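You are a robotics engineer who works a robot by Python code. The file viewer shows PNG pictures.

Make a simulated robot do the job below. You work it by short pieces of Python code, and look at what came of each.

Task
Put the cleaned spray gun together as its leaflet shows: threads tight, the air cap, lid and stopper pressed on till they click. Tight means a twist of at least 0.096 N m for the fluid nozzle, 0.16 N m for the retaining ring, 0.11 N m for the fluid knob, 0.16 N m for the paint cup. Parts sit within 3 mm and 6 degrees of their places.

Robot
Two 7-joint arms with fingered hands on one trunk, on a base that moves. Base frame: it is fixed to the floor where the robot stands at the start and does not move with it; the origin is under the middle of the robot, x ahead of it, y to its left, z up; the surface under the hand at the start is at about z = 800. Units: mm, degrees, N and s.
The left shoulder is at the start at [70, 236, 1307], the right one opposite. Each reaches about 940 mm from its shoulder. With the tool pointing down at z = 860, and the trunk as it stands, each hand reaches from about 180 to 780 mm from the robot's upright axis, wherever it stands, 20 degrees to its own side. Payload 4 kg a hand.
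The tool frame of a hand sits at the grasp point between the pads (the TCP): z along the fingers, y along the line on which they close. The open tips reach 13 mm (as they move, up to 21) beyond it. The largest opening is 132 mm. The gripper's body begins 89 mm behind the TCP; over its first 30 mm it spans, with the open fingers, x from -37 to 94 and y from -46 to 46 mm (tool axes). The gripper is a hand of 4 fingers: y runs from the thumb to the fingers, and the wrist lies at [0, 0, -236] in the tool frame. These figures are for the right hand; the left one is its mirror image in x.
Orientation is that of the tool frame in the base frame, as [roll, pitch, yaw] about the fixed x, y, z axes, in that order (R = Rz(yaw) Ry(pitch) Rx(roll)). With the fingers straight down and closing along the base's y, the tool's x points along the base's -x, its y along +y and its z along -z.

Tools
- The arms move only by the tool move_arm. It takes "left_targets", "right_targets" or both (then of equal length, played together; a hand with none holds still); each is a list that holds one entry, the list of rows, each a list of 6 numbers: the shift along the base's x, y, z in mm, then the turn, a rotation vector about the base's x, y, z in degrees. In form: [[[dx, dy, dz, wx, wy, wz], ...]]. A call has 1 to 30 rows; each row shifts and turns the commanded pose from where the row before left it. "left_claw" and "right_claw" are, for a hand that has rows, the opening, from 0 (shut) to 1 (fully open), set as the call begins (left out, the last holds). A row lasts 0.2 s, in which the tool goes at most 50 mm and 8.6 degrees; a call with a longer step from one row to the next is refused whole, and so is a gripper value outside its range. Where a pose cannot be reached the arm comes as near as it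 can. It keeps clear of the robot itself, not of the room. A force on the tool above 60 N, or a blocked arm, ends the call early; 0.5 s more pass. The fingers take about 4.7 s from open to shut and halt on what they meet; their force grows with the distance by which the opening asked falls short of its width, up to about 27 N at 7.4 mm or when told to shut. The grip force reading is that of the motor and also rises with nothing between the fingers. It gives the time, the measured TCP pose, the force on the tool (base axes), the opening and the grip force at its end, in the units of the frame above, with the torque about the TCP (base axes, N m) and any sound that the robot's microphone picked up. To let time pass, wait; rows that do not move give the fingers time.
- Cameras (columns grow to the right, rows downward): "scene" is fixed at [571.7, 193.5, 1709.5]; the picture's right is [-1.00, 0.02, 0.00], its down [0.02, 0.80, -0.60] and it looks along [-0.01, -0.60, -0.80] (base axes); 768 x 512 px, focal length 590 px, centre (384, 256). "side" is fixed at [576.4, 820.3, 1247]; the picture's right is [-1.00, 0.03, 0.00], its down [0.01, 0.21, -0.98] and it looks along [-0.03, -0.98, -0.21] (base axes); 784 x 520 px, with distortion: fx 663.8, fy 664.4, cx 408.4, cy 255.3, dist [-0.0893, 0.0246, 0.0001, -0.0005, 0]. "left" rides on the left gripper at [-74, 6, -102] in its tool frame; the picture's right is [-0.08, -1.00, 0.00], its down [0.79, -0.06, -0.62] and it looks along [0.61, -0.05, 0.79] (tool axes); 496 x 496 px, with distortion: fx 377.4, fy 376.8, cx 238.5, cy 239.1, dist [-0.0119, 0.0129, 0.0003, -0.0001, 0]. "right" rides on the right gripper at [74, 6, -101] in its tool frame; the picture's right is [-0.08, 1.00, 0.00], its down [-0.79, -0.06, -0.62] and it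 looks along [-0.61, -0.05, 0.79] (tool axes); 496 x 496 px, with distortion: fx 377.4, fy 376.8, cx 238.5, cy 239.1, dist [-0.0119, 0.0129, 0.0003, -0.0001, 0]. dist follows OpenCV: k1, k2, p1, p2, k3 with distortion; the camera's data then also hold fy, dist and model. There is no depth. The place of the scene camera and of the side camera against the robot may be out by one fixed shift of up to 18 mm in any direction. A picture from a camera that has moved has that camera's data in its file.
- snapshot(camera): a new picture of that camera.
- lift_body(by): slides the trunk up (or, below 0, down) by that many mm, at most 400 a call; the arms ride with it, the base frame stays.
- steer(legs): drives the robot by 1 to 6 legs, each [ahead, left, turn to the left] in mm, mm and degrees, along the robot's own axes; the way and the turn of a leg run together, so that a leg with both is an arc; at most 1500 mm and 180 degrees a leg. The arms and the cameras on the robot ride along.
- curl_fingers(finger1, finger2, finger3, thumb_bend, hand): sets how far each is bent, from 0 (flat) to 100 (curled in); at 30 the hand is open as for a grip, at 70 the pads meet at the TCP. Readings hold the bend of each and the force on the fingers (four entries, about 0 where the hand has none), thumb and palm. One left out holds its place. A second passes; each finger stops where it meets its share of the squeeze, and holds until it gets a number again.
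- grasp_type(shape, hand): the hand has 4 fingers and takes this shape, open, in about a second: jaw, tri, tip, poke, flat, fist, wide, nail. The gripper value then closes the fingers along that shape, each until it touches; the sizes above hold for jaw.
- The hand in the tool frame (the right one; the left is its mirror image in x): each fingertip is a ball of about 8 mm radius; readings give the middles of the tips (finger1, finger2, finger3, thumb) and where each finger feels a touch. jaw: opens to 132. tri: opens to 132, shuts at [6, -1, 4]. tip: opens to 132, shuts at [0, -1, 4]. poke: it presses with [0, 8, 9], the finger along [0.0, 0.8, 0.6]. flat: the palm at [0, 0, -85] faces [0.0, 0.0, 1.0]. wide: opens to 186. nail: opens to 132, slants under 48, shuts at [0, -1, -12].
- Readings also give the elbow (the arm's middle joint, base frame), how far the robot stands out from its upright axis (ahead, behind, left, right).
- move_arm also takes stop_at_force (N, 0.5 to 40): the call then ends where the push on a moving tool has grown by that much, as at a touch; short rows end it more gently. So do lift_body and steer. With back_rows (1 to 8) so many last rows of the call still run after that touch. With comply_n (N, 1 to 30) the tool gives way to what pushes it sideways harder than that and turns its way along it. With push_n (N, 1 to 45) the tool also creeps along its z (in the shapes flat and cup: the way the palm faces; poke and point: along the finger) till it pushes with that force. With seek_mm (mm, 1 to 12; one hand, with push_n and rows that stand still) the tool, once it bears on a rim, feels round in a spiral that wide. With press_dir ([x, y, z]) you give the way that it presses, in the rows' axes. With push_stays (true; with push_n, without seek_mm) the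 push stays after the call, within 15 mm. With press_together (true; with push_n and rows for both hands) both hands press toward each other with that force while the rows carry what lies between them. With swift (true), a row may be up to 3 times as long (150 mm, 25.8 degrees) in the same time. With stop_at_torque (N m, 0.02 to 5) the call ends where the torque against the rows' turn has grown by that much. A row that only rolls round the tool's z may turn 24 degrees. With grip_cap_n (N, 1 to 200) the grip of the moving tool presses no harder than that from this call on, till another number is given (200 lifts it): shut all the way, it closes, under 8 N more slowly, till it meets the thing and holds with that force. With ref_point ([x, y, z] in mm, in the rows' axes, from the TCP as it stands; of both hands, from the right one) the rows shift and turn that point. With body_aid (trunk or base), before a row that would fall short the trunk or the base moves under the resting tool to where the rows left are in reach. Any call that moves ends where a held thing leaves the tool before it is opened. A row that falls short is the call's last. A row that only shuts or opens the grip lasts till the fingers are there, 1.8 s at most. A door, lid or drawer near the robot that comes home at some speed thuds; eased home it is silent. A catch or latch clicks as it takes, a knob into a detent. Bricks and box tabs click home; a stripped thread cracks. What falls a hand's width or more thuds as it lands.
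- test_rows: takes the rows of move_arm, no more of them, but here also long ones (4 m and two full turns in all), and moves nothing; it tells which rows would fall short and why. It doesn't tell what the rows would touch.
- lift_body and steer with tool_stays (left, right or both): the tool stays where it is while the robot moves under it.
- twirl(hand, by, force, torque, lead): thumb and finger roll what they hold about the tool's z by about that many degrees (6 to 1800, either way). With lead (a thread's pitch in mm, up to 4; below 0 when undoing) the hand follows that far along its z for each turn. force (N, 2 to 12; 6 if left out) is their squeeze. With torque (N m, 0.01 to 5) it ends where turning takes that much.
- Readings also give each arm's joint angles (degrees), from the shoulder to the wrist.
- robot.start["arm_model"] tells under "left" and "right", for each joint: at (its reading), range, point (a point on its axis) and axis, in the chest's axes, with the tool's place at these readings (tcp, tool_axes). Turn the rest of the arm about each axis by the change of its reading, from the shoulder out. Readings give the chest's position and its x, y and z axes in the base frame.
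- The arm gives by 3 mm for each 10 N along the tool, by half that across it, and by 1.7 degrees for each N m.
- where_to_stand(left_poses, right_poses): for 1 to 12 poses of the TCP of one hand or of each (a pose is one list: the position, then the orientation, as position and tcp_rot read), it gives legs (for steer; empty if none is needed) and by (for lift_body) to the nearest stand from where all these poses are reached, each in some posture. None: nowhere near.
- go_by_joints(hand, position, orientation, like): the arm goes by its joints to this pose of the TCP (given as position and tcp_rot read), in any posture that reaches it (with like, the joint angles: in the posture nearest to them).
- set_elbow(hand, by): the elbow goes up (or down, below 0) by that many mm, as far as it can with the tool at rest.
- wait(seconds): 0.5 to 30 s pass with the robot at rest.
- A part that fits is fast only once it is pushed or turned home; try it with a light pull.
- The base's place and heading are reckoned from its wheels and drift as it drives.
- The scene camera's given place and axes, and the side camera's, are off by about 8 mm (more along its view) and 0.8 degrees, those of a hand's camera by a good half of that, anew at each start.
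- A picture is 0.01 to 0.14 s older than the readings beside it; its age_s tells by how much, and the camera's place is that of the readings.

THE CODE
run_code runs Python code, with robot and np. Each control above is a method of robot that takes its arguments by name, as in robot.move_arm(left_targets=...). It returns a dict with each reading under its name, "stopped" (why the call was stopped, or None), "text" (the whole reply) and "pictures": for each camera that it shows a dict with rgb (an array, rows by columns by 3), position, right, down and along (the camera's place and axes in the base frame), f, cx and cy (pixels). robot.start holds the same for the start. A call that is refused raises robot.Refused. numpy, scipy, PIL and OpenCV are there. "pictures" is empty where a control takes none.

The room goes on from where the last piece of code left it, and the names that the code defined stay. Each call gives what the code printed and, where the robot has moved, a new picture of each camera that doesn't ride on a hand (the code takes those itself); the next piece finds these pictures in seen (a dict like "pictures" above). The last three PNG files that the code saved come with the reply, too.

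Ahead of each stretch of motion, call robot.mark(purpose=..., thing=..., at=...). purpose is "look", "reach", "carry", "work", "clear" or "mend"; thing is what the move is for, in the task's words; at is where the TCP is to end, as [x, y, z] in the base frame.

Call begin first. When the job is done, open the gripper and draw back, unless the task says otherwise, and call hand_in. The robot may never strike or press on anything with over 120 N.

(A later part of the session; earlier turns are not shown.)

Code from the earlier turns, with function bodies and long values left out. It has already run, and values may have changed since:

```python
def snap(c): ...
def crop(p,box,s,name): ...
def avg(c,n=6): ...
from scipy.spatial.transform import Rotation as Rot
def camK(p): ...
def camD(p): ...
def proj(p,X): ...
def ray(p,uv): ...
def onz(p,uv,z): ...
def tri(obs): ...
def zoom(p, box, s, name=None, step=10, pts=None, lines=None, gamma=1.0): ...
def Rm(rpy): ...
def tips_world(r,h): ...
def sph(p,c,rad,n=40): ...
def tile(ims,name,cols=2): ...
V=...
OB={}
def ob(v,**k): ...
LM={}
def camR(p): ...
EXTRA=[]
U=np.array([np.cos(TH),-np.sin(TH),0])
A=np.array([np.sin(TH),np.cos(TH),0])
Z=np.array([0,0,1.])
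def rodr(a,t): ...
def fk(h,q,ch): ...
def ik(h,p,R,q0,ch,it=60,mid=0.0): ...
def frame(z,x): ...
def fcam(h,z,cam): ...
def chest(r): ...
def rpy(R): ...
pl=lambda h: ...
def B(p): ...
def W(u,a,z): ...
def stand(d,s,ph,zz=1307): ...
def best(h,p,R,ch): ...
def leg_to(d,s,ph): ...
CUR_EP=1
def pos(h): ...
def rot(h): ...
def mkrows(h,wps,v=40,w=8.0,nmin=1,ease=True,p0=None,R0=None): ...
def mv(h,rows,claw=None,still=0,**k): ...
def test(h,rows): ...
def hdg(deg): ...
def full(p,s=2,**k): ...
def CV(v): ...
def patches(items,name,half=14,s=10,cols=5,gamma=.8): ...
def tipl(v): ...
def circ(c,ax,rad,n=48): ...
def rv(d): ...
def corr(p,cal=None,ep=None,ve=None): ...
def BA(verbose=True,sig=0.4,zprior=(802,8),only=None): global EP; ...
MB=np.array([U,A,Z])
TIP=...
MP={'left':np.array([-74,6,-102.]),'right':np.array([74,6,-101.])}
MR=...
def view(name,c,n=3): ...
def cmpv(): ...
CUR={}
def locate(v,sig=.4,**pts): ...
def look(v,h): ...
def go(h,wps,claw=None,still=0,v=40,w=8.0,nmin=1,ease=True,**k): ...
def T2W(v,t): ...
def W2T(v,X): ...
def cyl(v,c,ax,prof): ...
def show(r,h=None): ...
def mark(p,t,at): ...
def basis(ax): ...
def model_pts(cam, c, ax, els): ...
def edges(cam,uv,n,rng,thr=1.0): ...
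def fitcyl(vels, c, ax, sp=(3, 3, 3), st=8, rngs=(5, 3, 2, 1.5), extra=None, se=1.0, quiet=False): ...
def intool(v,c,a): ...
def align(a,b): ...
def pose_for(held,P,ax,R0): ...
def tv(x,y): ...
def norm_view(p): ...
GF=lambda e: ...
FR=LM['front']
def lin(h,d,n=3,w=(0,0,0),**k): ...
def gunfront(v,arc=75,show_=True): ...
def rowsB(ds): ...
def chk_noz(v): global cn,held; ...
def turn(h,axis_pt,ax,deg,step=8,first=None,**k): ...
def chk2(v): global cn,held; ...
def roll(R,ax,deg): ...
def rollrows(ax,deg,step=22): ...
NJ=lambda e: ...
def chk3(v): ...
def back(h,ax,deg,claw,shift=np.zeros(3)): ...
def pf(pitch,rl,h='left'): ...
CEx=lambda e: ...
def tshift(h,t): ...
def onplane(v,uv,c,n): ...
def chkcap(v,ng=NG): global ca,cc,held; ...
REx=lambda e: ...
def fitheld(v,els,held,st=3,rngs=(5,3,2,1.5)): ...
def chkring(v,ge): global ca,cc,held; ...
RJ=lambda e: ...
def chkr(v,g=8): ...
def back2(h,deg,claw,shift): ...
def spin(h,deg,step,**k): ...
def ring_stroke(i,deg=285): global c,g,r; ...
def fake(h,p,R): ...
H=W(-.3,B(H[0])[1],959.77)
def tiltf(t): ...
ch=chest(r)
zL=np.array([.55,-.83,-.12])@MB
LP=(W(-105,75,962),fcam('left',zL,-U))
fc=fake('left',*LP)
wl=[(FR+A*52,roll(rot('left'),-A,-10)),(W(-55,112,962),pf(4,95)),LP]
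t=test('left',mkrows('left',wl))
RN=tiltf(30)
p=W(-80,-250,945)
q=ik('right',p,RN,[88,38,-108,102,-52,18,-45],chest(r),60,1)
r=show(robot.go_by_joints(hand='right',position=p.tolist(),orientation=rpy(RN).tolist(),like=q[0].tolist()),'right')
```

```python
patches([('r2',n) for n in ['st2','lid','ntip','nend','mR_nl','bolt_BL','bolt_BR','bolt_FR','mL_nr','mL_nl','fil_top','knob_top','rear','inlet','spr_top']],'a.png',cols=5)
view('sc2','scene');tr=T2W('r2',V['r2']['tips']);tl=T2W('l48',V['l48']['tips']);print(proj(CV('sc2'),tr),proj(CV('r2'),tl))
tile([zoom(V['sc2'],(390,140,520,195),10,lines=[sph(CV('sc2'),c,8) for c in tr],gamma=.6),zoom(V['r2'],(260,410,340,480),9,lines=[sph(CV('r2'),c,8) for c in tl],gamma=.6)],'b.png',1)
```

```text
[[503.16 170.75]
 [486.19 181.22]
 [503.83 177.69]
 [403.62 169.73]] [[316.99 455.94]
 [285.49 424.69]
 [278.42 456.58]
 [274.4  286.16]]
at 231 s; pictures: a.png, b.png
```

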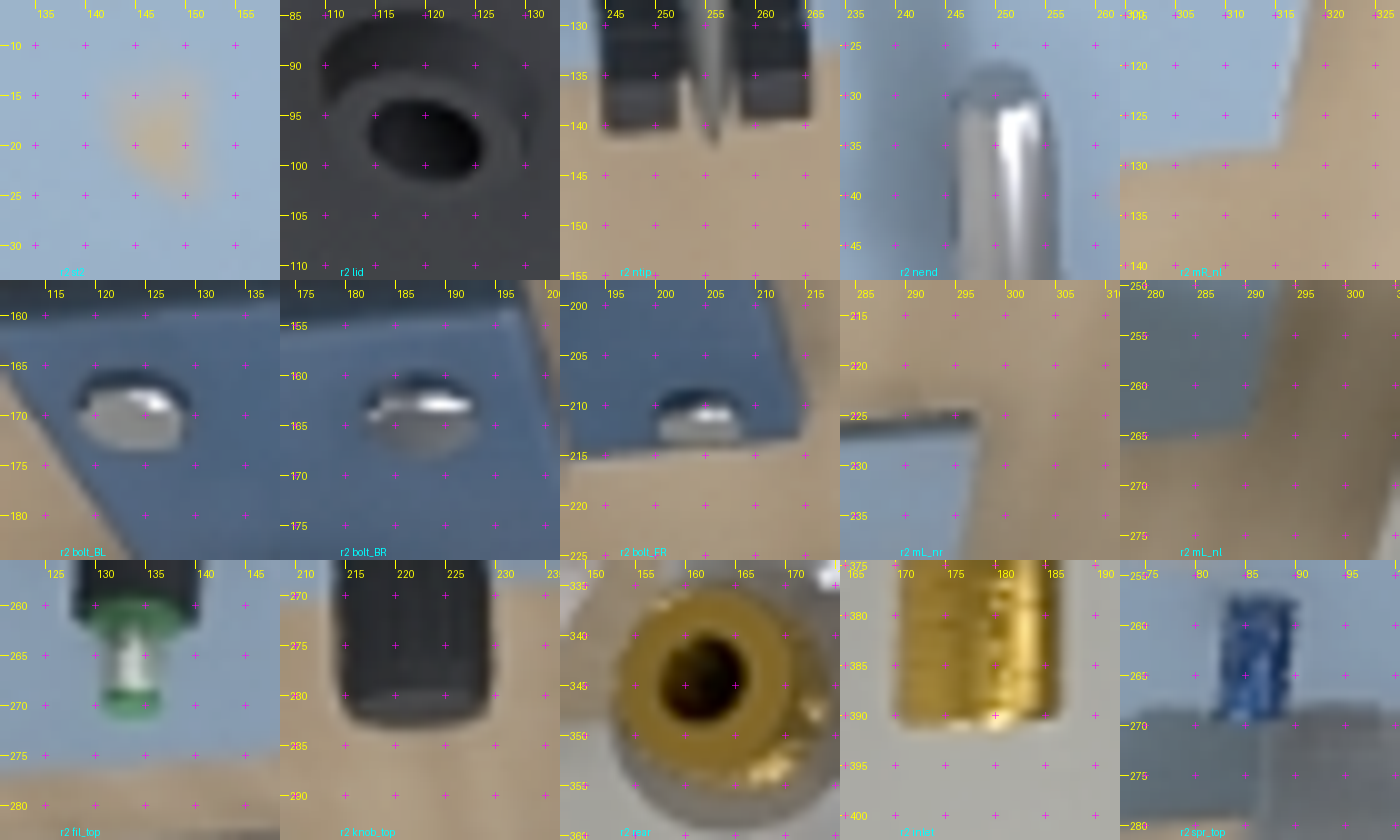

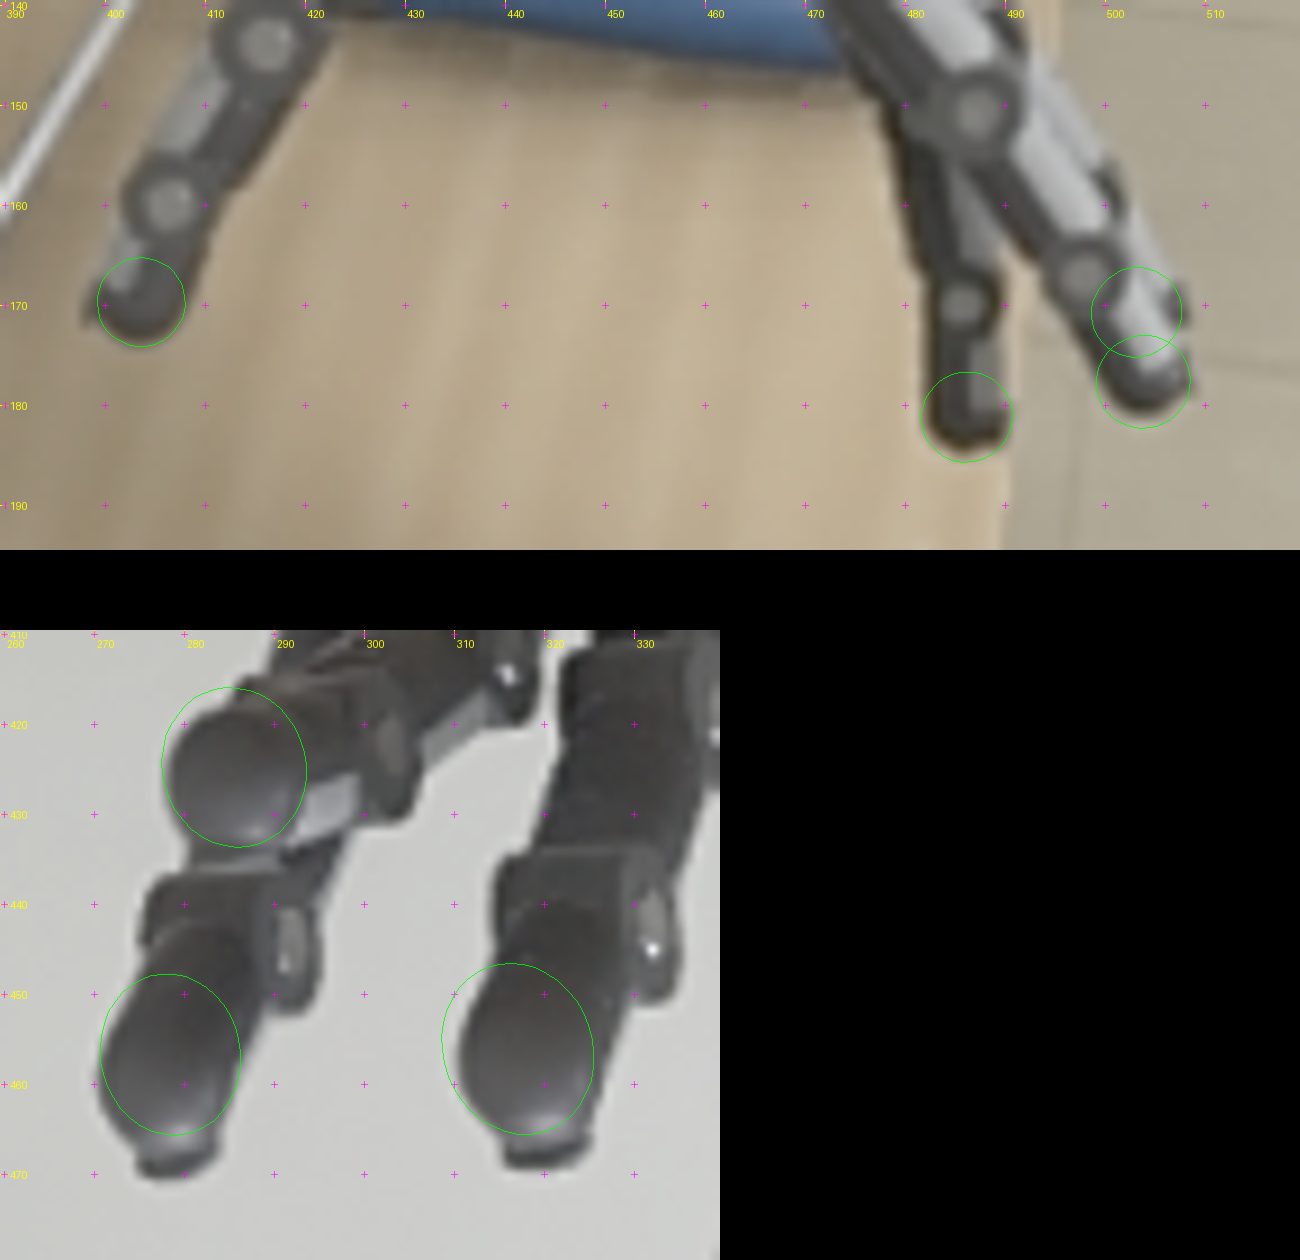

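```python
for v in list(OB['front']):
    if v in('l10','l11','l30','l31','l32','l33','l39','l40','l41','l14'): OB['front'].pop(v); OB['inlet'].pop(v,None)
ob('l48',bolt_FR=(475,166),bolt_BR=(431,39.4),bolt_FL=(422.7,205.6),stop=(322.7,46.5),inlet=(161.3,212.1),mR_fl=(319.9,188.9),mL_fr=(347.8,336.2),fil_top=(391,376.2),spr_top=(369.2,386))
ob('r2',st2=(147.3,18.7),lid=(120,97.5),ntip=(255.4,142.2),nend=(250.7,30),mR_nl=(315.3,128.2),bolt_BL=(123.7,170.5),bolt_BR=(187.8,165.3),bolt_FR=(204.5,212.3),mL_nr=(297.5,226.2),mL_nl=(290.6,264.3),fil_top=(133.6,270.3),knob_top=(222,281.2),rear=(161.8,344.4),inlet=(178.2,390.2))
OB['nend'].pop('l1');OB['nend'].pop('r0')
TIP+=[('sc2','r2',(0,-75.8,3.8),np.array((403.6,169.2)),np.array([.5,.6])),('sc2','r2',(0,74,5),np.array((486.1,180.6)),np.array([.5,.6]))]
EXTRA.append(lambda L,zm:((L['front']-L['rear'])@Z)/.15)
BA(only=['front','rear','inlet','ntip','nend','lid','stop','fil_top','spr_top','knob_top','cup_top'])
FR=LM['front'];H=LM['rear'];nd=LM['ntip']-LM['nend'];print(MB@nd);nd/=np.linalg.norm(nd)
NG_=LM['nend']+nd*7
locate('r2')
r=go('right',[(NG_-RN[:,2]*(4.3+32),RN)],claw=27/132,v=7,still=1)
look('r3','right')
full(V['r3'],2.5,name='a.png',pts=proj(CV('r3'),[LM[n] for n in LM]),gamma=.8)
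tile([zoom(V[v],(0,180,496,360),3,gamma=.6,step=10) for v in ('l16','r3')],'b.png',1)
```

```text
scene [ 4.85 -3.71  0.11 -0.66 -0.56  0.06] +- [1.77 1.84 1.29 0.1  0.1  0.07]
side [ 0.11  6.89  0.68 -0.53 -0.19 -0.16] +- [1.45 1.33 1.97 0.06 0.07 0.07]
left [ 0.12 -1.37  7.32  0.01  0.04  0.15] +- [0.28 0.3  0.43 0.05 0.06 0.06]
right [-0.09  5.32  2.61 -0.02  0.3   0.41] +- [0.7  0.89 0.7  0.1  0.1  0.1 ]
ep [-0.01  2.73  0.07] zm 803.22 0.43 cost 56.8
stop [  99.89 -203.92  824.52] [0.46 0.69 0.58] 6
lid [  -4.01 -173.61  818.74] [0.37 0.5  0.47] 6
ntip [ -90.59 -114.38  819.18] [0.38 0.53 0.56] 5
nend [ -90.73 -214.1   819.26] [0.43 0.57 0.59] 3
front [ -0.57  46.91 959.83] [0.28 0.37 0.28] 8
inlet [ -0.59  23.1  995.94] [0.28 0.37 0.33] 6
knob_top [-29.72 193.43 842.37] [0.45 0.37 0.5 ] 5
fil_top [ 89.44 136.92 833.63] [0.46 0.36 0.45] 7
spr_top [165.43 148.7  822.02] [0.66 0.47 0.57] 4
cup_top [179.48 212.41 889.14] [0.72 0.55 0.59] 3
rear [ -0.41 -40.6  959.88] [0.36 0.48 0.31] 3
sc0 rms 0.22 []
sd0 rms 0.24 []
l0 rms 0.19 [] ve(u,a,z) [-0.19 -0.14  0.18] [-0.01  0.02  0.02]
r0 rms 0.28 [] ve(u,a,z) [0.18 0.18 0.02] [-0.01 -0.04 -0.05]
l1 rms 0.2 [] ve(u,a,z) [ 0.27 -0.03  0.03] [ 0.01  0.03 -0.01]
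l2 rms 0.22 [] ve(u,a,z) [0.14 0.02 0.56] [0.01 0.05 0.07]
l3 rms 0.24 [] ve(u,a,z) [-0.1  -0.35 -0.66] [-0.03  0.02 -0.03]
l4 rms 0.27 [] ve(u,a,z) [ 0.15  0.07 -0.35] [ 0.04 -0.06 -0.05]
l5 rms 0.05 [] ve(u,a,z) [0.38 0.57 0.3 ] [ 0. -0. -0.]
l9 rms 0.15 [] ve(u,a,z) [-0.69 -0.29  0.33] [-0.01  0.01  0.01]
l13 rms 0.03 [] ve(u,a,z) [-0.08 -0.06  0.32] [-0. -0. -0.]
l15 rms 0.03 [] ve(u,a,z) [0.37 0.21 0.11] [-0. -0.  0.]
l16 rms 0.02 [] ve(u,a,z) [-0.11 -0.05 -0.28] [ 0. -0. -0.]
l17 rms 0.01 [] ve(u,a,z) [ 0.11 -0.08 -0.07] [0. 0. 0.]
l27 rms 0.05 [] ve(u,a,z) [-0.45  0.24 -0.26] [ 0.  0. -0.]
l35 rms 0.03 [] ve(u,a,z) [-0.28 -0.14 -0.12] [-0.  0.  0.]
l48 rms 0.17 [] ve(u,a,z) [ 0.21 -0.18 -0.19] [ 0.02  0.02 -0.04]
r2 rms 0.16 [] ve(u,a,z) [0.04 0.06 0.07] [-0.04  0.01  0.05]
[('sd0', [-0.2, 0.1]), ('sd0', [-0.1, -0.1]), ('sd0', [0.4, 0.4]), ('sc0', [0.3, -0.6]), ('sc0', [-0.1, -0.4]), ('sc0', [0.1, -0.6]), ('sd4', [-0.1, -0.5]), ('sd4', [0.0, -0.5]), ('l4', [-0.8, 1.9]), ('l4', [-1.0, 1.0]), ('sc2', [0.0, 0.1]), ('sc2', [-0.0, 0.2])]
[ 0.14 99.72 -0.08]
res {'bolt_FR': [-0.1, -0.3], 'bolt_BR': [-0.2, 0.0], 'lid': [-0.0, 0.1], 'ntip': [0.2, -0.1], 'nend': [-0.1, 0.0], 'inlet': [0.1, 0.3], 'mL_nl': [0.0, -0.2], 'knob_top': [0.4, -0.2], 'fil_top': [0.0, -0.3], 'st2': [0.0, 0.0], 'mL_nr': [-0.0, 0.4], 'mR_nl': [-0.0, 0.0], 'bolt_BL': [0.1, 0.0], 'rear': [-0.0, -0.1]} ve [0.04 0.08 0.03] [-0.03  0.01  0.05]
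r2 tcp [ -79.47 -250.57  945.16] x [-0.006, -0.866, -0.5] z [-0.001, 0.5, -0.866]
t 234.8 stopped: None
  * right joints allow a turn about the tool's z of : [240.0, -140.0]
  right B [ -92.57 -224.49  850.8 ] rot [-179.9, 30.1, -101.5] F(uaz) [-0.68 -0.65 -0.3 ] T(uaz) [-0.01  0.01  0.01] w 27.0 ff 0.0 [0.0, 0.0, 0.1, 0.1, 0.0, 0.0] q [78.5, 35.5, -106.5, 95.6, -48.8, 11.9, -51.1]
r3 tcp [ -92.99 -224.39  850.88] x [0.005, -0.865, -0.501] z [-0.001, 0.501, -0.865]
at 235 s; pictures: scene, side, a.png, b.png
```

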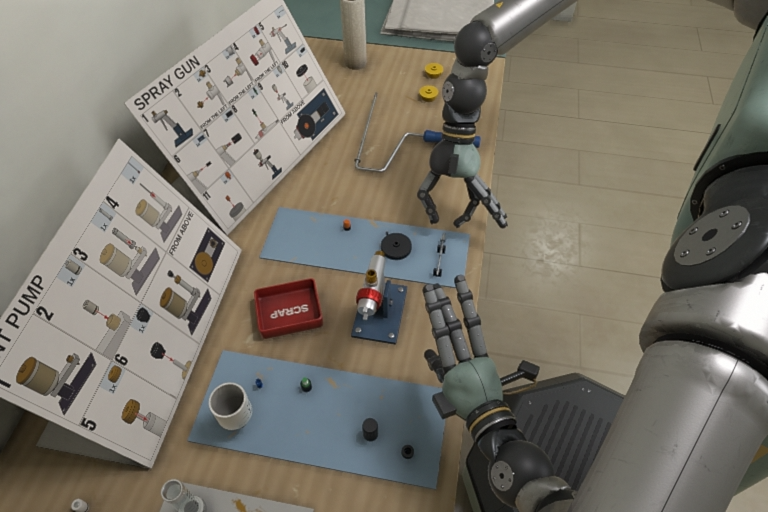

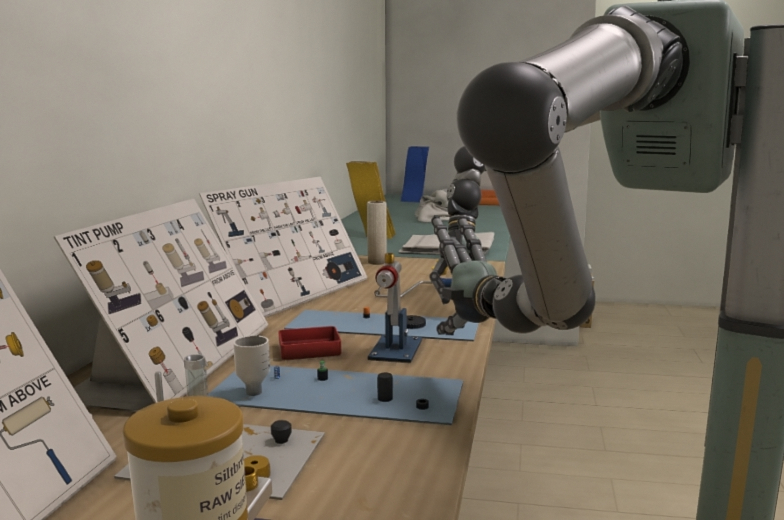

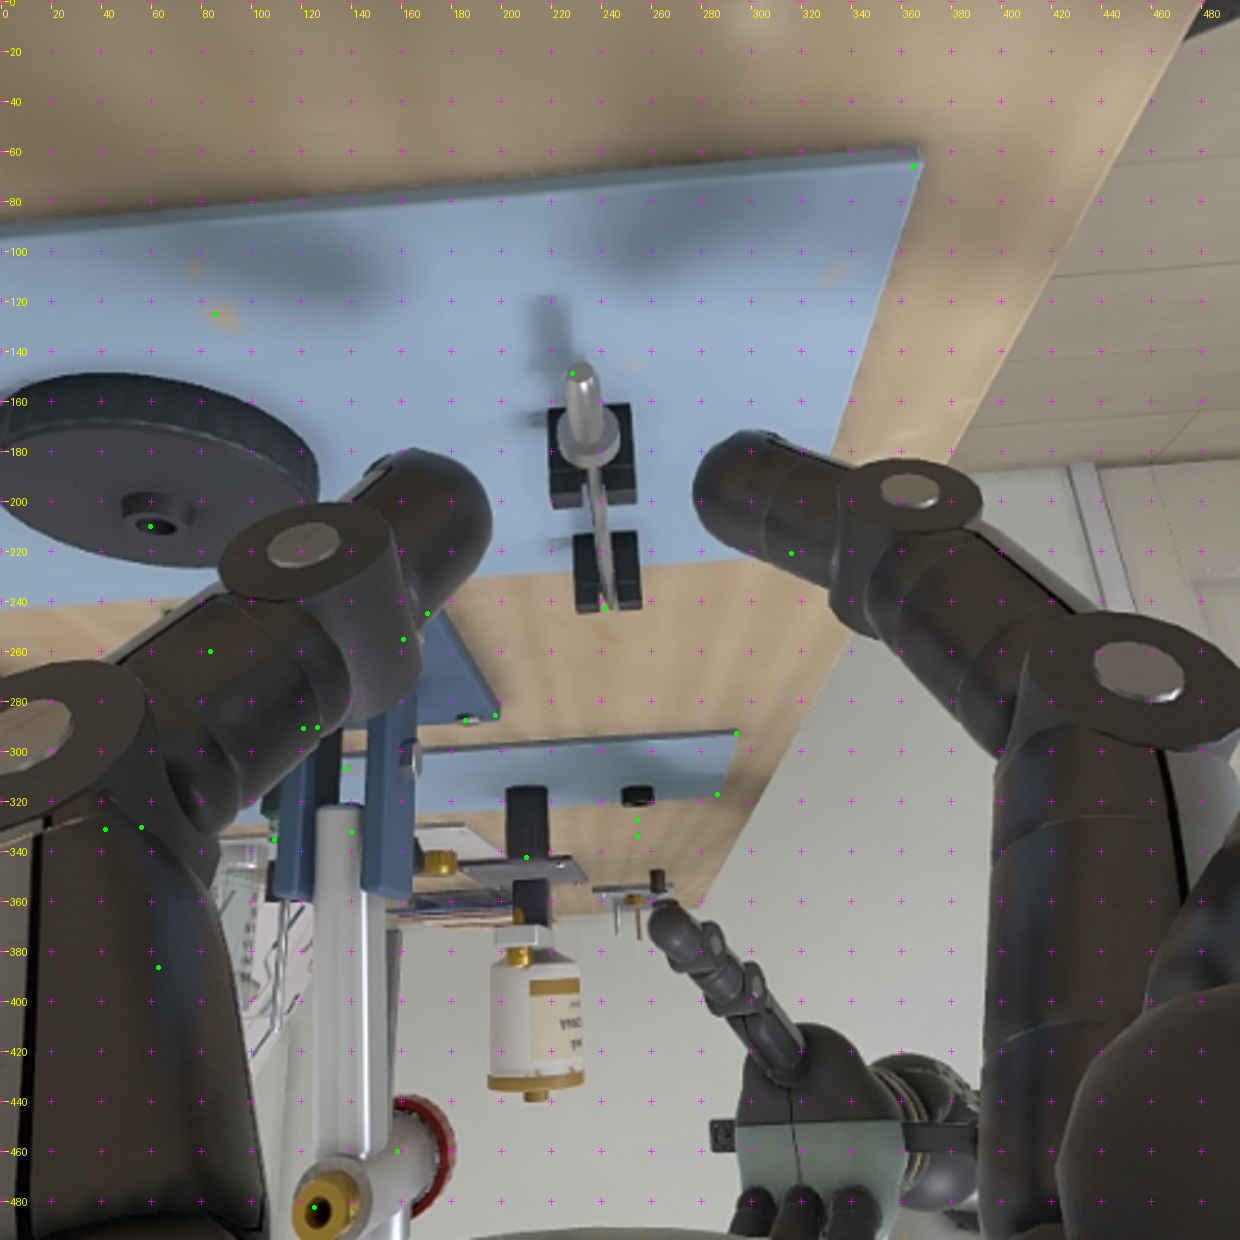

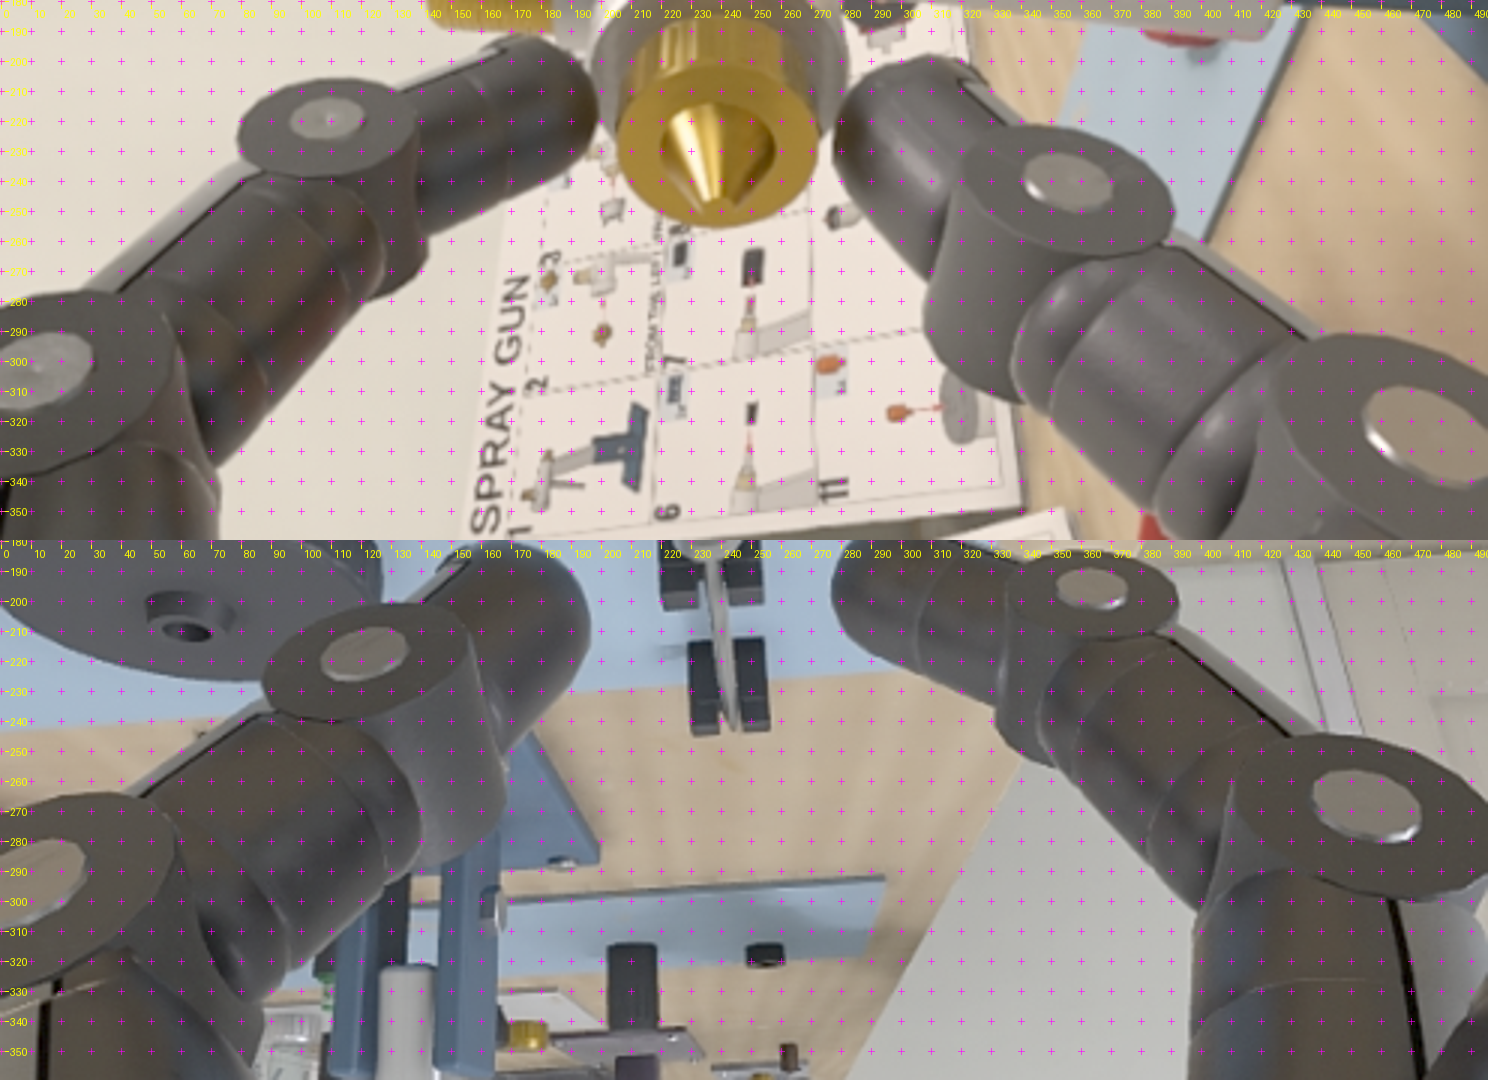

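```python
def toolpt(v,uv,x):
    o,d=ray(CV(v),uv);o=W2T(v,o);d=d@CV(v)['Rt'];return o+d*(x-o[0])/d[0]
for uvL,x,uvR in [((108.7,218.7),-9,(363.3,195.5)),((355.7,240.1),-10.5,(121,217.3)),((12,302.7),-10,(455.3,268.3)),((198.6,215),0,(276.5,196)),((277.3,227),0,(196.3,207.5))]:
    t=toolpt('l16',uvL,x)*[-1,1,1];print(t,proj(CV('r3'),T2W('r3',t))[0]-uvR);TIP.append(('r3','r3',t,np.array(uvR),np.array([1.2,.8 if x else 1.5])))
ob('r3',mR_nr=(368.6,64.3),nend=(232,147.8),lid=(61.5,209.6),ntip=(243.7,243.3),rear=(126.7,484),mL_nr=(294.6,293),st2=(88,125.3),bolt_FR=(187,287.8))
BA(only=['front','rear','inlet','ntip','nend'])
FR=LM['front'];H=LM['rear'];nd=LM['ntip']-LM['nend'];print(MB@nd);nd/=np.linalg.norm(nd)
zoom(V['r3'],(190,130,290,255),10,'a.png',lines=cyl('r3',LM['nend'],nd,[(0,2.5),(16,2.5),(16,5),(21,5),(90,1.5),(100,.2)]),gamma=.8)
```

```text
[  9.    36.28 -10.9 ] [-2.5   1.47]
[ 10.5  -30.69 -15.95] [2.2  2.18]
[ 10.    46.97 -43.16] [-3.84  0.69]
[-0.   13.1   6.48] [-1.84  1.47]
[ -0.   -12.47   2.43] [2.23 2.04]
scene [ 5.29 -4.04  0.56 -0.68 -0.57  0.09] +- [1.68 1.84 1.24 0.1  0.09 0.07]
side [-0.07  6.86  1.55 -0.54 -0.18 -0.16] +- [1.42 1.32 1.88 0.06 0.07 0.07]
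left [ 0.12 -1.35  7.46  0.02  0.04  0.16] +- [0.28 0.29 0.41 0.05 0.06 0.06]
right [-0.21  5.71  3.84  0.01  0.32  0.4 ] +- [0.26 0.17 0.36 0.07 0.08 0.08]
ep [-0.03  3.26  0.04] zm 803.37 0.37 cost 65.2
ntip [ -90.62 -114.1   819.56] [0.33 0.49 0.43] 6
nend [ -90.89 -213.51  819.19] [0.35 0.5  0.46] 4
front [ -0.68  46.98 959.85] [0.27 0.36 0.26] 8
inlet [ -0.71  23.2  995.88] [0.27 0.36 0.31] 6
rear [ -0.56 -40.48 959.92] [0.33 0.43 0.28] 4
sc0 rms 0.23 []
sd0 rms 0.25 []
l0 rms 0.21 [] ve(u,a,z) [-0.05 -0.25  0.14] [-0.02  0.01  0.03]
r0 rms 0.28 [] ve(u,a,z) [0.04 0.3  0.12] [-0.   -0.02 -0.04]
l1 rms 0.21 [] ve(u,a,z) [ 0.2   0.19 -0.09] [ 0.03  0.02 -0.01]
l2 rms 0.23 [] ve(u,a,z) [0.09 0.09 0.39] [0.02 0.05 0.07]
l3 rms 0.23 [] ve(u,a,z) [-0.08 -0.38 -0.65] [-0.03  0.02 -0.04]
l4 rms 0.27 [] ve(u,a,z) [ 0.15  0.04 -0.24] [ 0.04 -0.07 -0.06]
l5 rms 0.05 [] ve(u,a,z) [0.44 0.56 0.34] [ 0. -0. -0.]
l9 rms 0.15 [] ve(u,a,z) [-0.8  -0.27  0.36] [0.   0.01 0.01]
l13 rms 0.03 [] ve(u,a,z) [-0.17 -0.03  0.34] [-0. -0. -0.]
l15 rms 0.03 [] ve(u,a,z) [0.3  0.17 0.14] [-0. -0.  0.]
l16 rms 0.02 [] ve(u,a,z) [-0.17 -0.09 -0.25] [ 0. -0. -0.]
l17 rms 0.01 [] ve(u,a,z) [ 0.02 -0.02 -0.07] [0. 0. 0.]
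l27 rms 0.06 [] ve(u,a,z) [-0.54  0.19 -0.28] [ 0.  0. -0.]
l35 rms 0.04 [] ve(u,a,z) [-0.45  0.05 -0.06] [0. 0. 0.]
l48 rms 0.16 [] ve(u,a,z) [ 0.2  -0.12 -0.2 ] [ 0.02  0.02 -0.04]
r2 rms 0.17 [] ve(u,a,z) [-0.16 -0.42  0.09] [-0.01  0.01  0.02]
r3 rms 0.15 [] ve(u,a,z) [ 1.1   0.04 -0.09] [-0.02  0.03  0.  ]
[('sd0', [-0.2, 0.0]), ('sd0', [-0.1, -0.1]), ('sd0', [0.4, 0.3]), ('sc0', [0.4, -0.6]), ('sc0', [0.1, -0.5]), ('sc0', [0.2, -0.6]), ('sd4', [-0.1, -0.5]), ('sd4', [0.1, -0.5]), ('l4', [-0.9, 1.8]), ('l4', [-1.0, 0.9]), ('sc2', [0.1, -0.3]), ('sc2', [0.0, -0.1]), ('r3', [-0.8, -0.2]), ('r3', [1.1, 0.7]), ('r3', [-0.2, -0.5]), ('r3', [-1.3, 0.1]), ('r3', [2.1, 0.8])]
[ 0.27 99.4   0.37]
at 235 s; pictures: a.png
```

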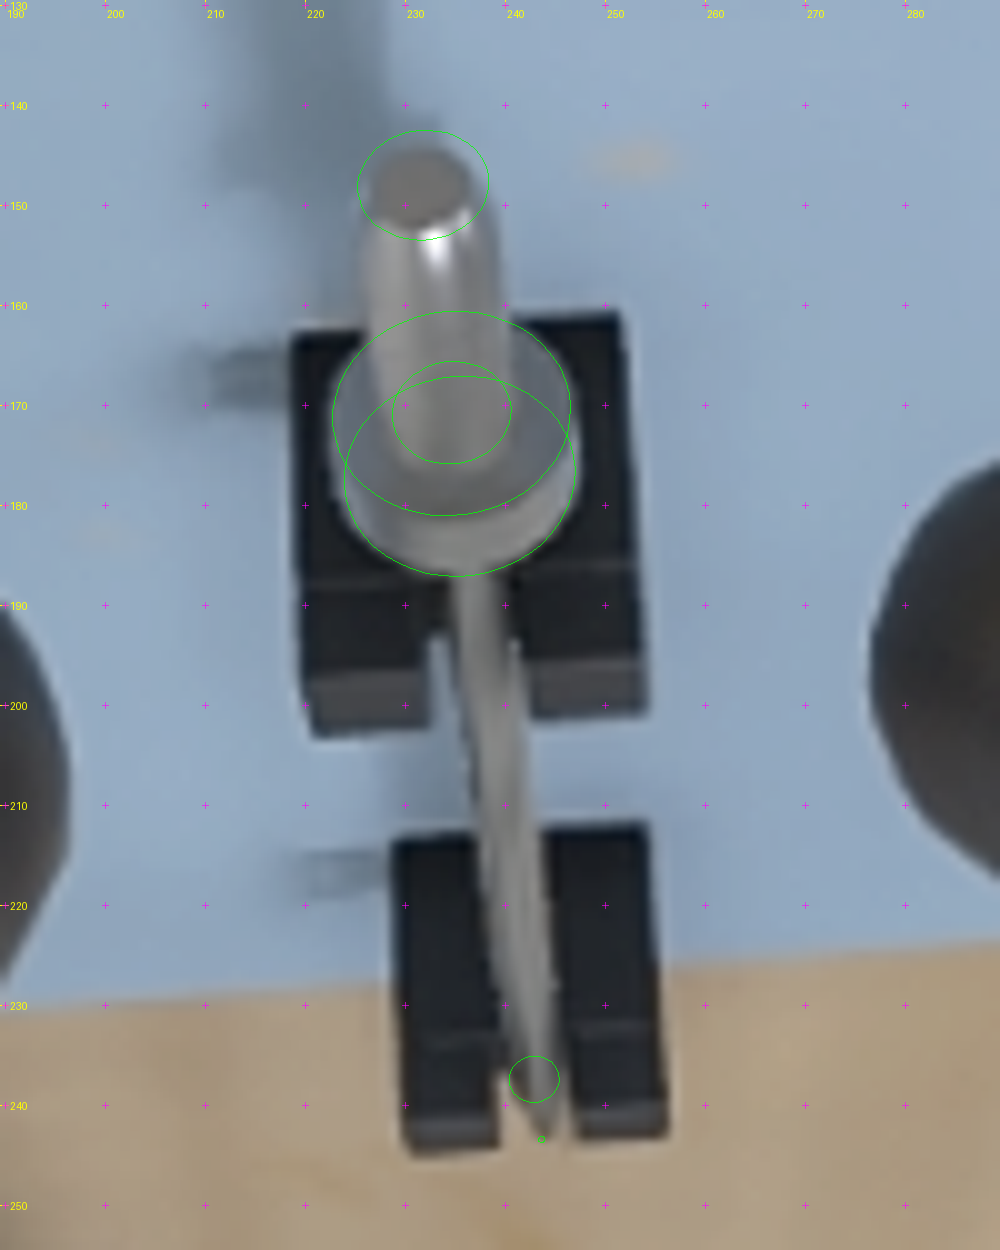

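```python
nd=A.copy();NG_=LM['nend']+nd*6.5
locate('r3');CUR['right']=(CUR['right'][0]+U*.6,CUR['right'][1])
r=go('right',[(NG_-RN[:,2]*4.1,RN)],claw=15/132,v=10,still=2)
look('r4','right')
NDE=[('c',16,5,-180,172),('c',21,5,-60,60),('s',2,14,2.5,1),('s',2,14,2.5,-1),('s',40,88,1.5,1),('s',40,88,1.5,-1)]
zoom(V['r4'],(170,150,310,300),9,'a.png',lines=cyl('r4',LM['nend'],nd,[(0,2),(16,5),(21,5),(100,.2)]),gamma=.7)
patches([('r4',n) for n in ['mR_nr','mR_nl','mL_nr','st2','lid','bolt_FR']],'b.png',cols=3)
```

```text
res {'bolt_FR': [-0.1, 0.1], 'lid': [-0.0, 0.1], 'ntip': [-0.1, -0.2], 'nend': [-0.2, 0.2], 'st2': [0.0, -0.2], 'mL_nr': [0.3, 0.0], 'mR_nr': [0.1, 0.0], 'rear': [-0.1, -0.2]} ve [ 1.1   0.04 -0.09] [-0.02  0.03  0.  ]
r3 tcp [ -91.88 -224.35  850.8 ] x [0.005, -0.865, -0.501] z [-0.002, 0.501, -0.865]
t 236.4 stopped: None
  * right_mean force : [0.0, 0.04, -0.44]
  * right joints allow a turn about the tool's z of : [240.0, -140.0]
  right B [ -91.34 -209.42  822.  ] rot [-179.9, 30.1, -101.5] F(uaz) [-0.27 -0.16  0.1 ] T(uaz) [ 0.   -0.02  0.  ] w 16.0 ff 0.0 [0.0, 0.1, 0.0, 0.0, 0.0, 0.1] q [76.4, 32.6, -108.6, 92.9, -45.6, 10.7, -51.3]
   meanF(uaz) [-0.01  0.04 -0.44]
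r4 tcp [ -91.06 -209.84  822.65] x [0.005, -0.866, -0.501] z [-0.0, 0.501, -0.866]
at 236 s; pictures: scene, side, a.png, b.png
```

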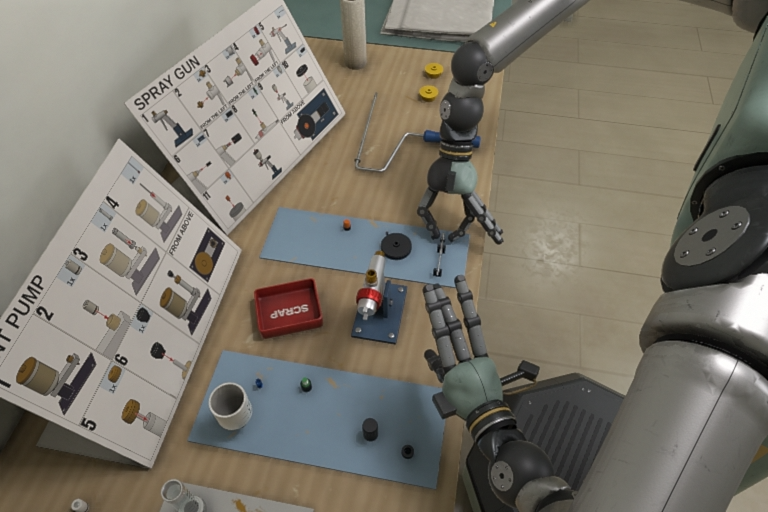

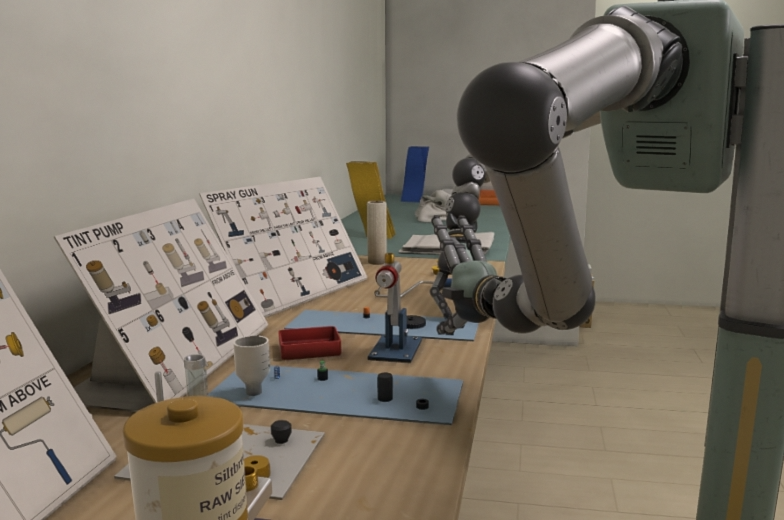

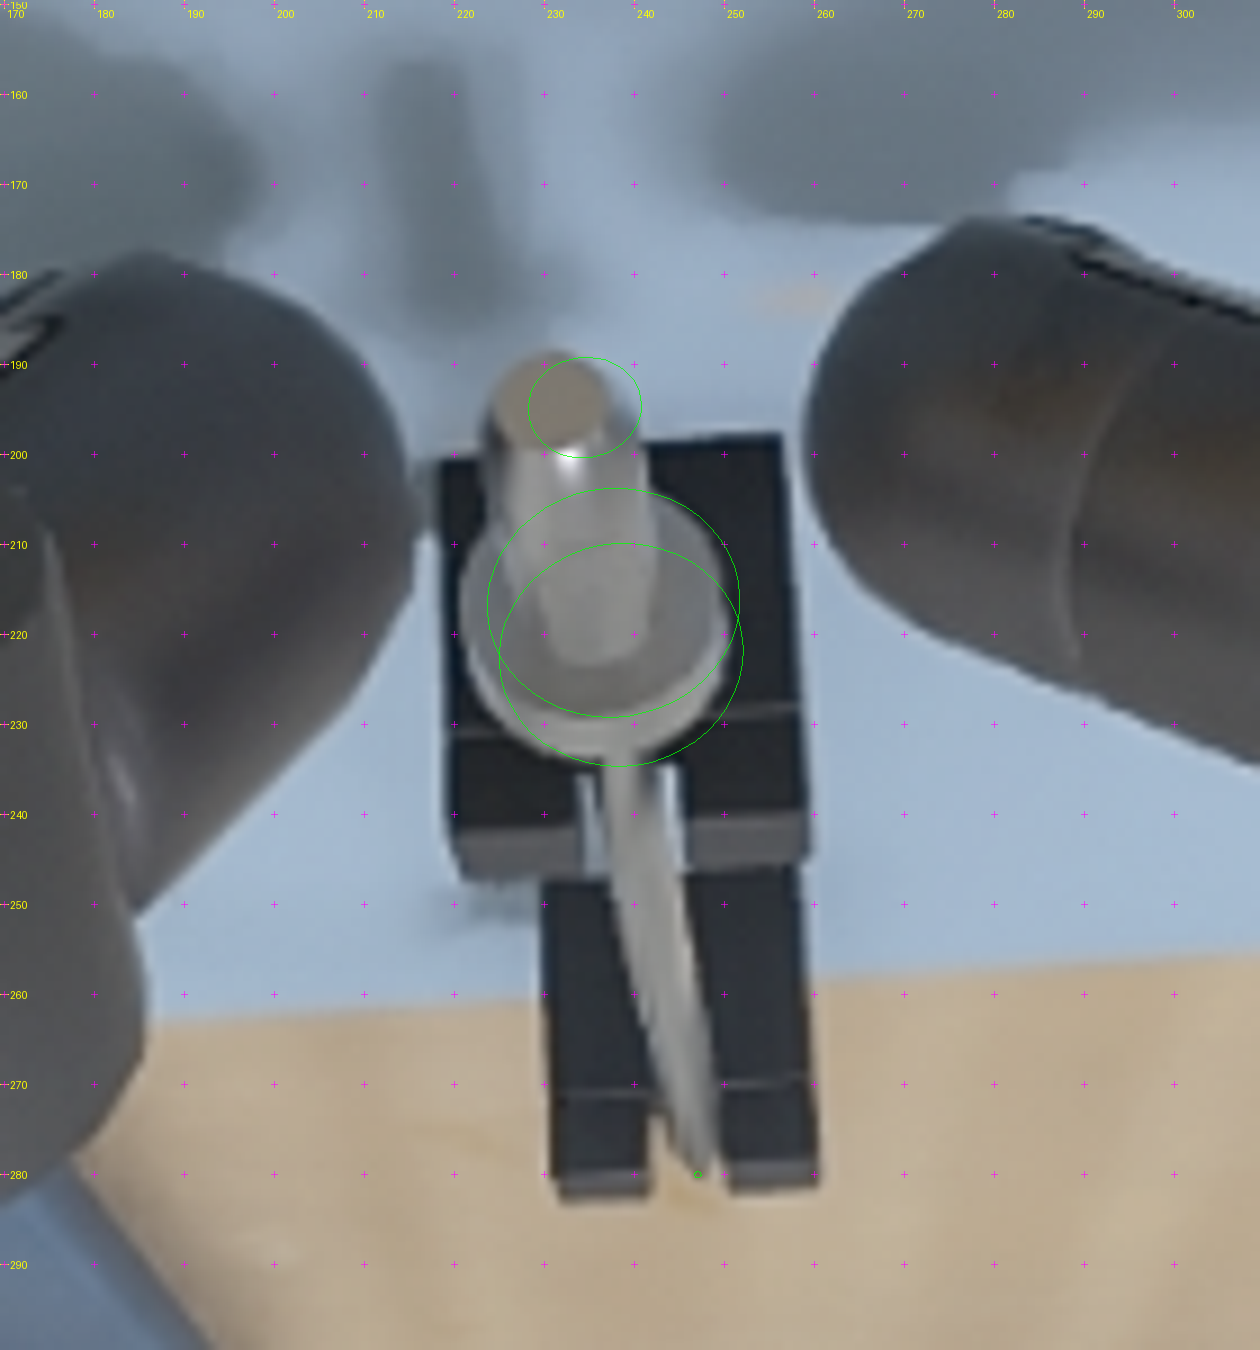

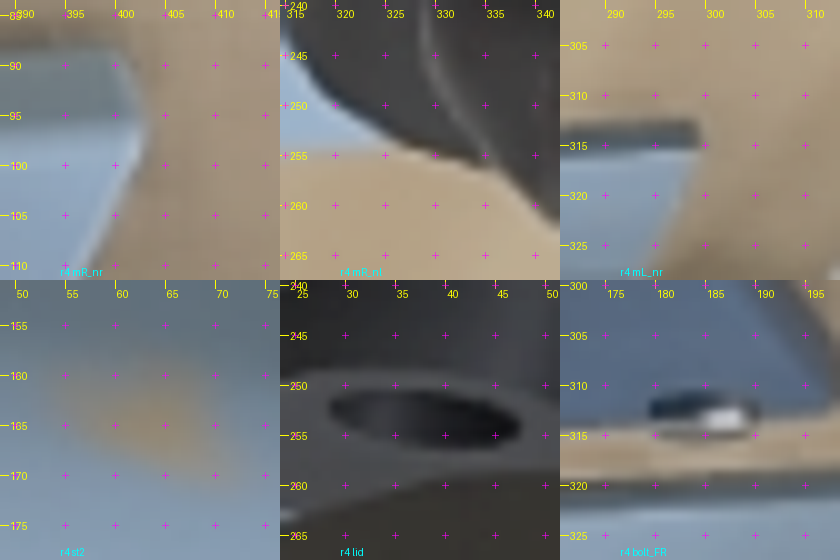

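```python
locate('r4',mR_nr=(403.4,95.3),mL_nr=(299.4,315.2),lid=(38,253.4),ntip=(247.3,280.5),nend=(231,194))
print(W2T('r4',NG_),MB@(NG_-T2W('r4',(0,0,4.1))),r['right_fingertips'])
c,a,e,pp=fitcyl({'r4':NDE},LM['nend'],A,st=1,sp=(1,.5,1));print(W2T('r4',c+6.5*a))
```

```text
res {'lid': [-0.8, -0.1], 'ntip': [-0.7, -0.4], 'nend': [2.8, -0.4], 'mL_nr': [0.6, -0.0], 'mR_nr': [-0.2, 0.8]} ve [-0.14  0.73  0.03] [-0.04  0.05 -0.12]
r4 tcp [ -91.2  -209.11  822.68] x [0.003, -0.866, -0.5] z [0.0, 0.5, -0.866]
[-0.07 -0.31  4.07] [0.31 0.05 0.06] [[22.2, 101.2, -11.2], [0.0, 15.0, 5.1], [-22.9, 102.1, -11.2], [0.4, -17.1, 3.0]]
fit c [ -90.95 -232.8   828.92] ax [-0.002, 0.997, -0.082] extra [] sd [0.06 0.78 0.43 0.28 0.71] med 0.27 n 109
[ 12.05  -0.21 -13.55]
at 236 s; pictures: none, as the robot has not moved
```

```python
OB['nend'].pop('r4')
r=lin('right',(.9,0,0),1,claw=0,still=3,grip_cap_n=9);print(r['right_fingertips'])
look('r5','right')
zoom(V['r5'],(170,150,310,300),7,'a.png',lines=cyl('r5',LM['nend'],nd,[(0,2),(16,5),(100,.2)]),gamma=.7)
```

```text
t 238.5 stopped: None
  * right_mean force : [-0.36, 0.04, -0.05]
  * right_touch : [None, [-0.9, 1.7, 4.2], None, [-0.4, -2.7, 2.6]]
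  * right joints allow a turn about the tool's z of : [240.0, -140.0]
  right B [ -90.89 -209.12  821.6 ] rot [-179.9, 30.1, -101.5] F(uaz) [0.39 0.08 0.1 ] T(uaz) [0.01 0.   0.  ] w 0.7 ff 3.9 [0.1, 4.1, 0.0, 0.0, 4.1, 0.0] q [76.3, 32.5, -108.6, 92.8, -45.6, 10.7, -51.3]
   meanF(uaz) [-0.36 -0.03 -0.05]
[[22.6, 89.7, -2.3], [0.2, 7.4, 4.7], [-23.0, 89.7, -1.7], [0.0, -10.7, 3.6]]
r5 tcp [ -90.61 -209.54  822.31] x [0.005, -0.866, -0.501] z [-0.0, 0.501, -0.866]
at 239 s; pictures: scene, side, a.png
```

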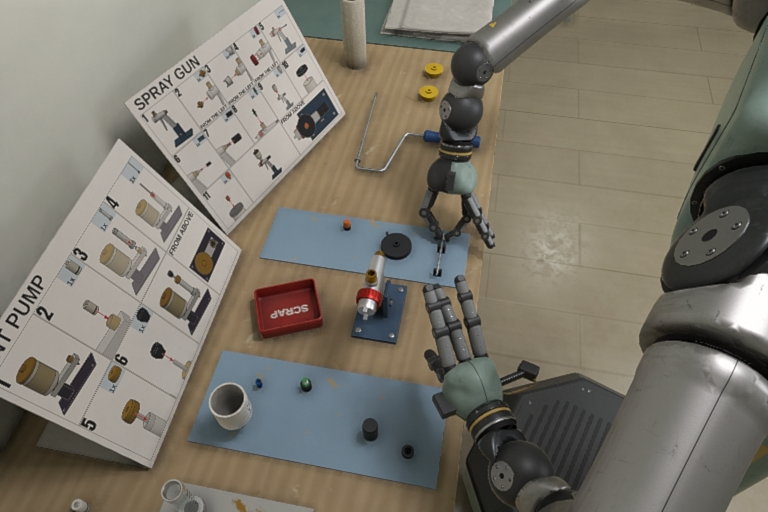

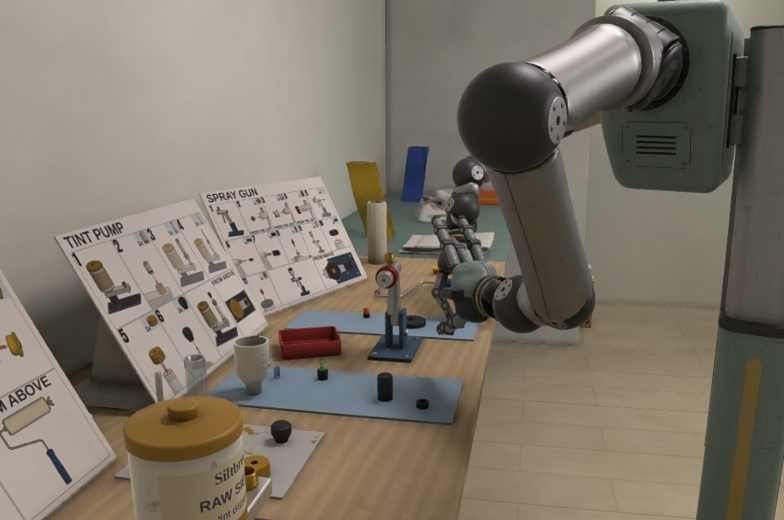

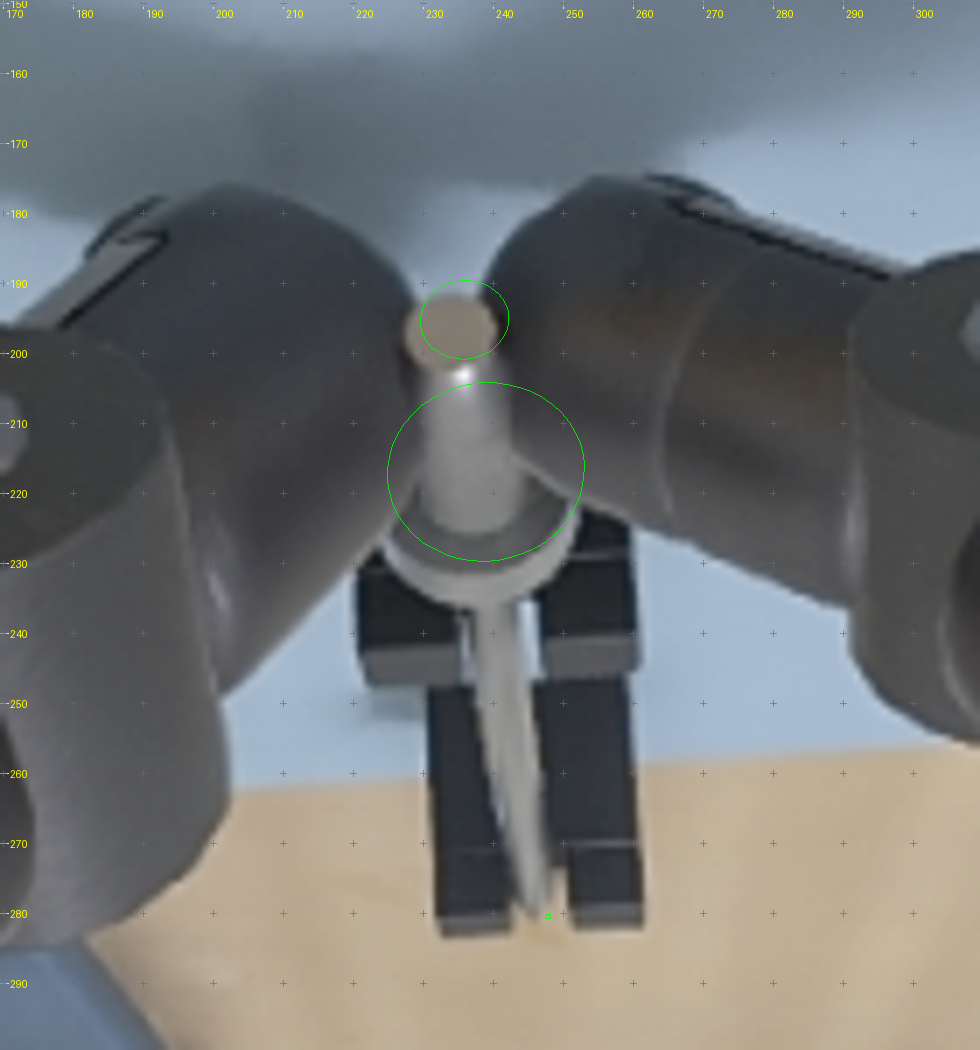

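```python
mark('carry','needle',H-A*18)
CUR.clear()
r=mv('right',[[0,0,d,0,0,0] for d in (2,4,6,6,3)],still=1)
look('r6','right');view('sc6','scene')
zoom(V['r6'],(170,150,310,300),7,'a.png',gamma=.7)
zoom(V['sc6'],(410,210,480,290),12,'b.png',gamma=.7)
```

```text
t 239.8 stopped: None
  * right_touch : [None, [-0.9, 1.4, 3.5], None, [-0.4, -3.2, 3.4]]
  * right joints allow a turn about the tool's z of : [240.0, -140.0]
  right B [ -89.49 -209.95  842.7 ] rot [-179.9, 30.1, -101.7] F(uaz) [-0.2  -0.04 -0.1 ] T(uaz) [0.01 0.03 0.  ] w 0.7 ff 4.5 [0.0, 4.1, 0.1, 0.0, 4.2, 0.0] q [78.3, 33.7, -107.5, 95.3, -47.3, 11.1, -49.8]
r6 tcp [ -90.42 -210.77  843.7 ] x [0.002, -0.865, -0.501] z [0.0, 0.501, -0.865]
at 240 s; pictures: scene, side, a.png, b.png
```

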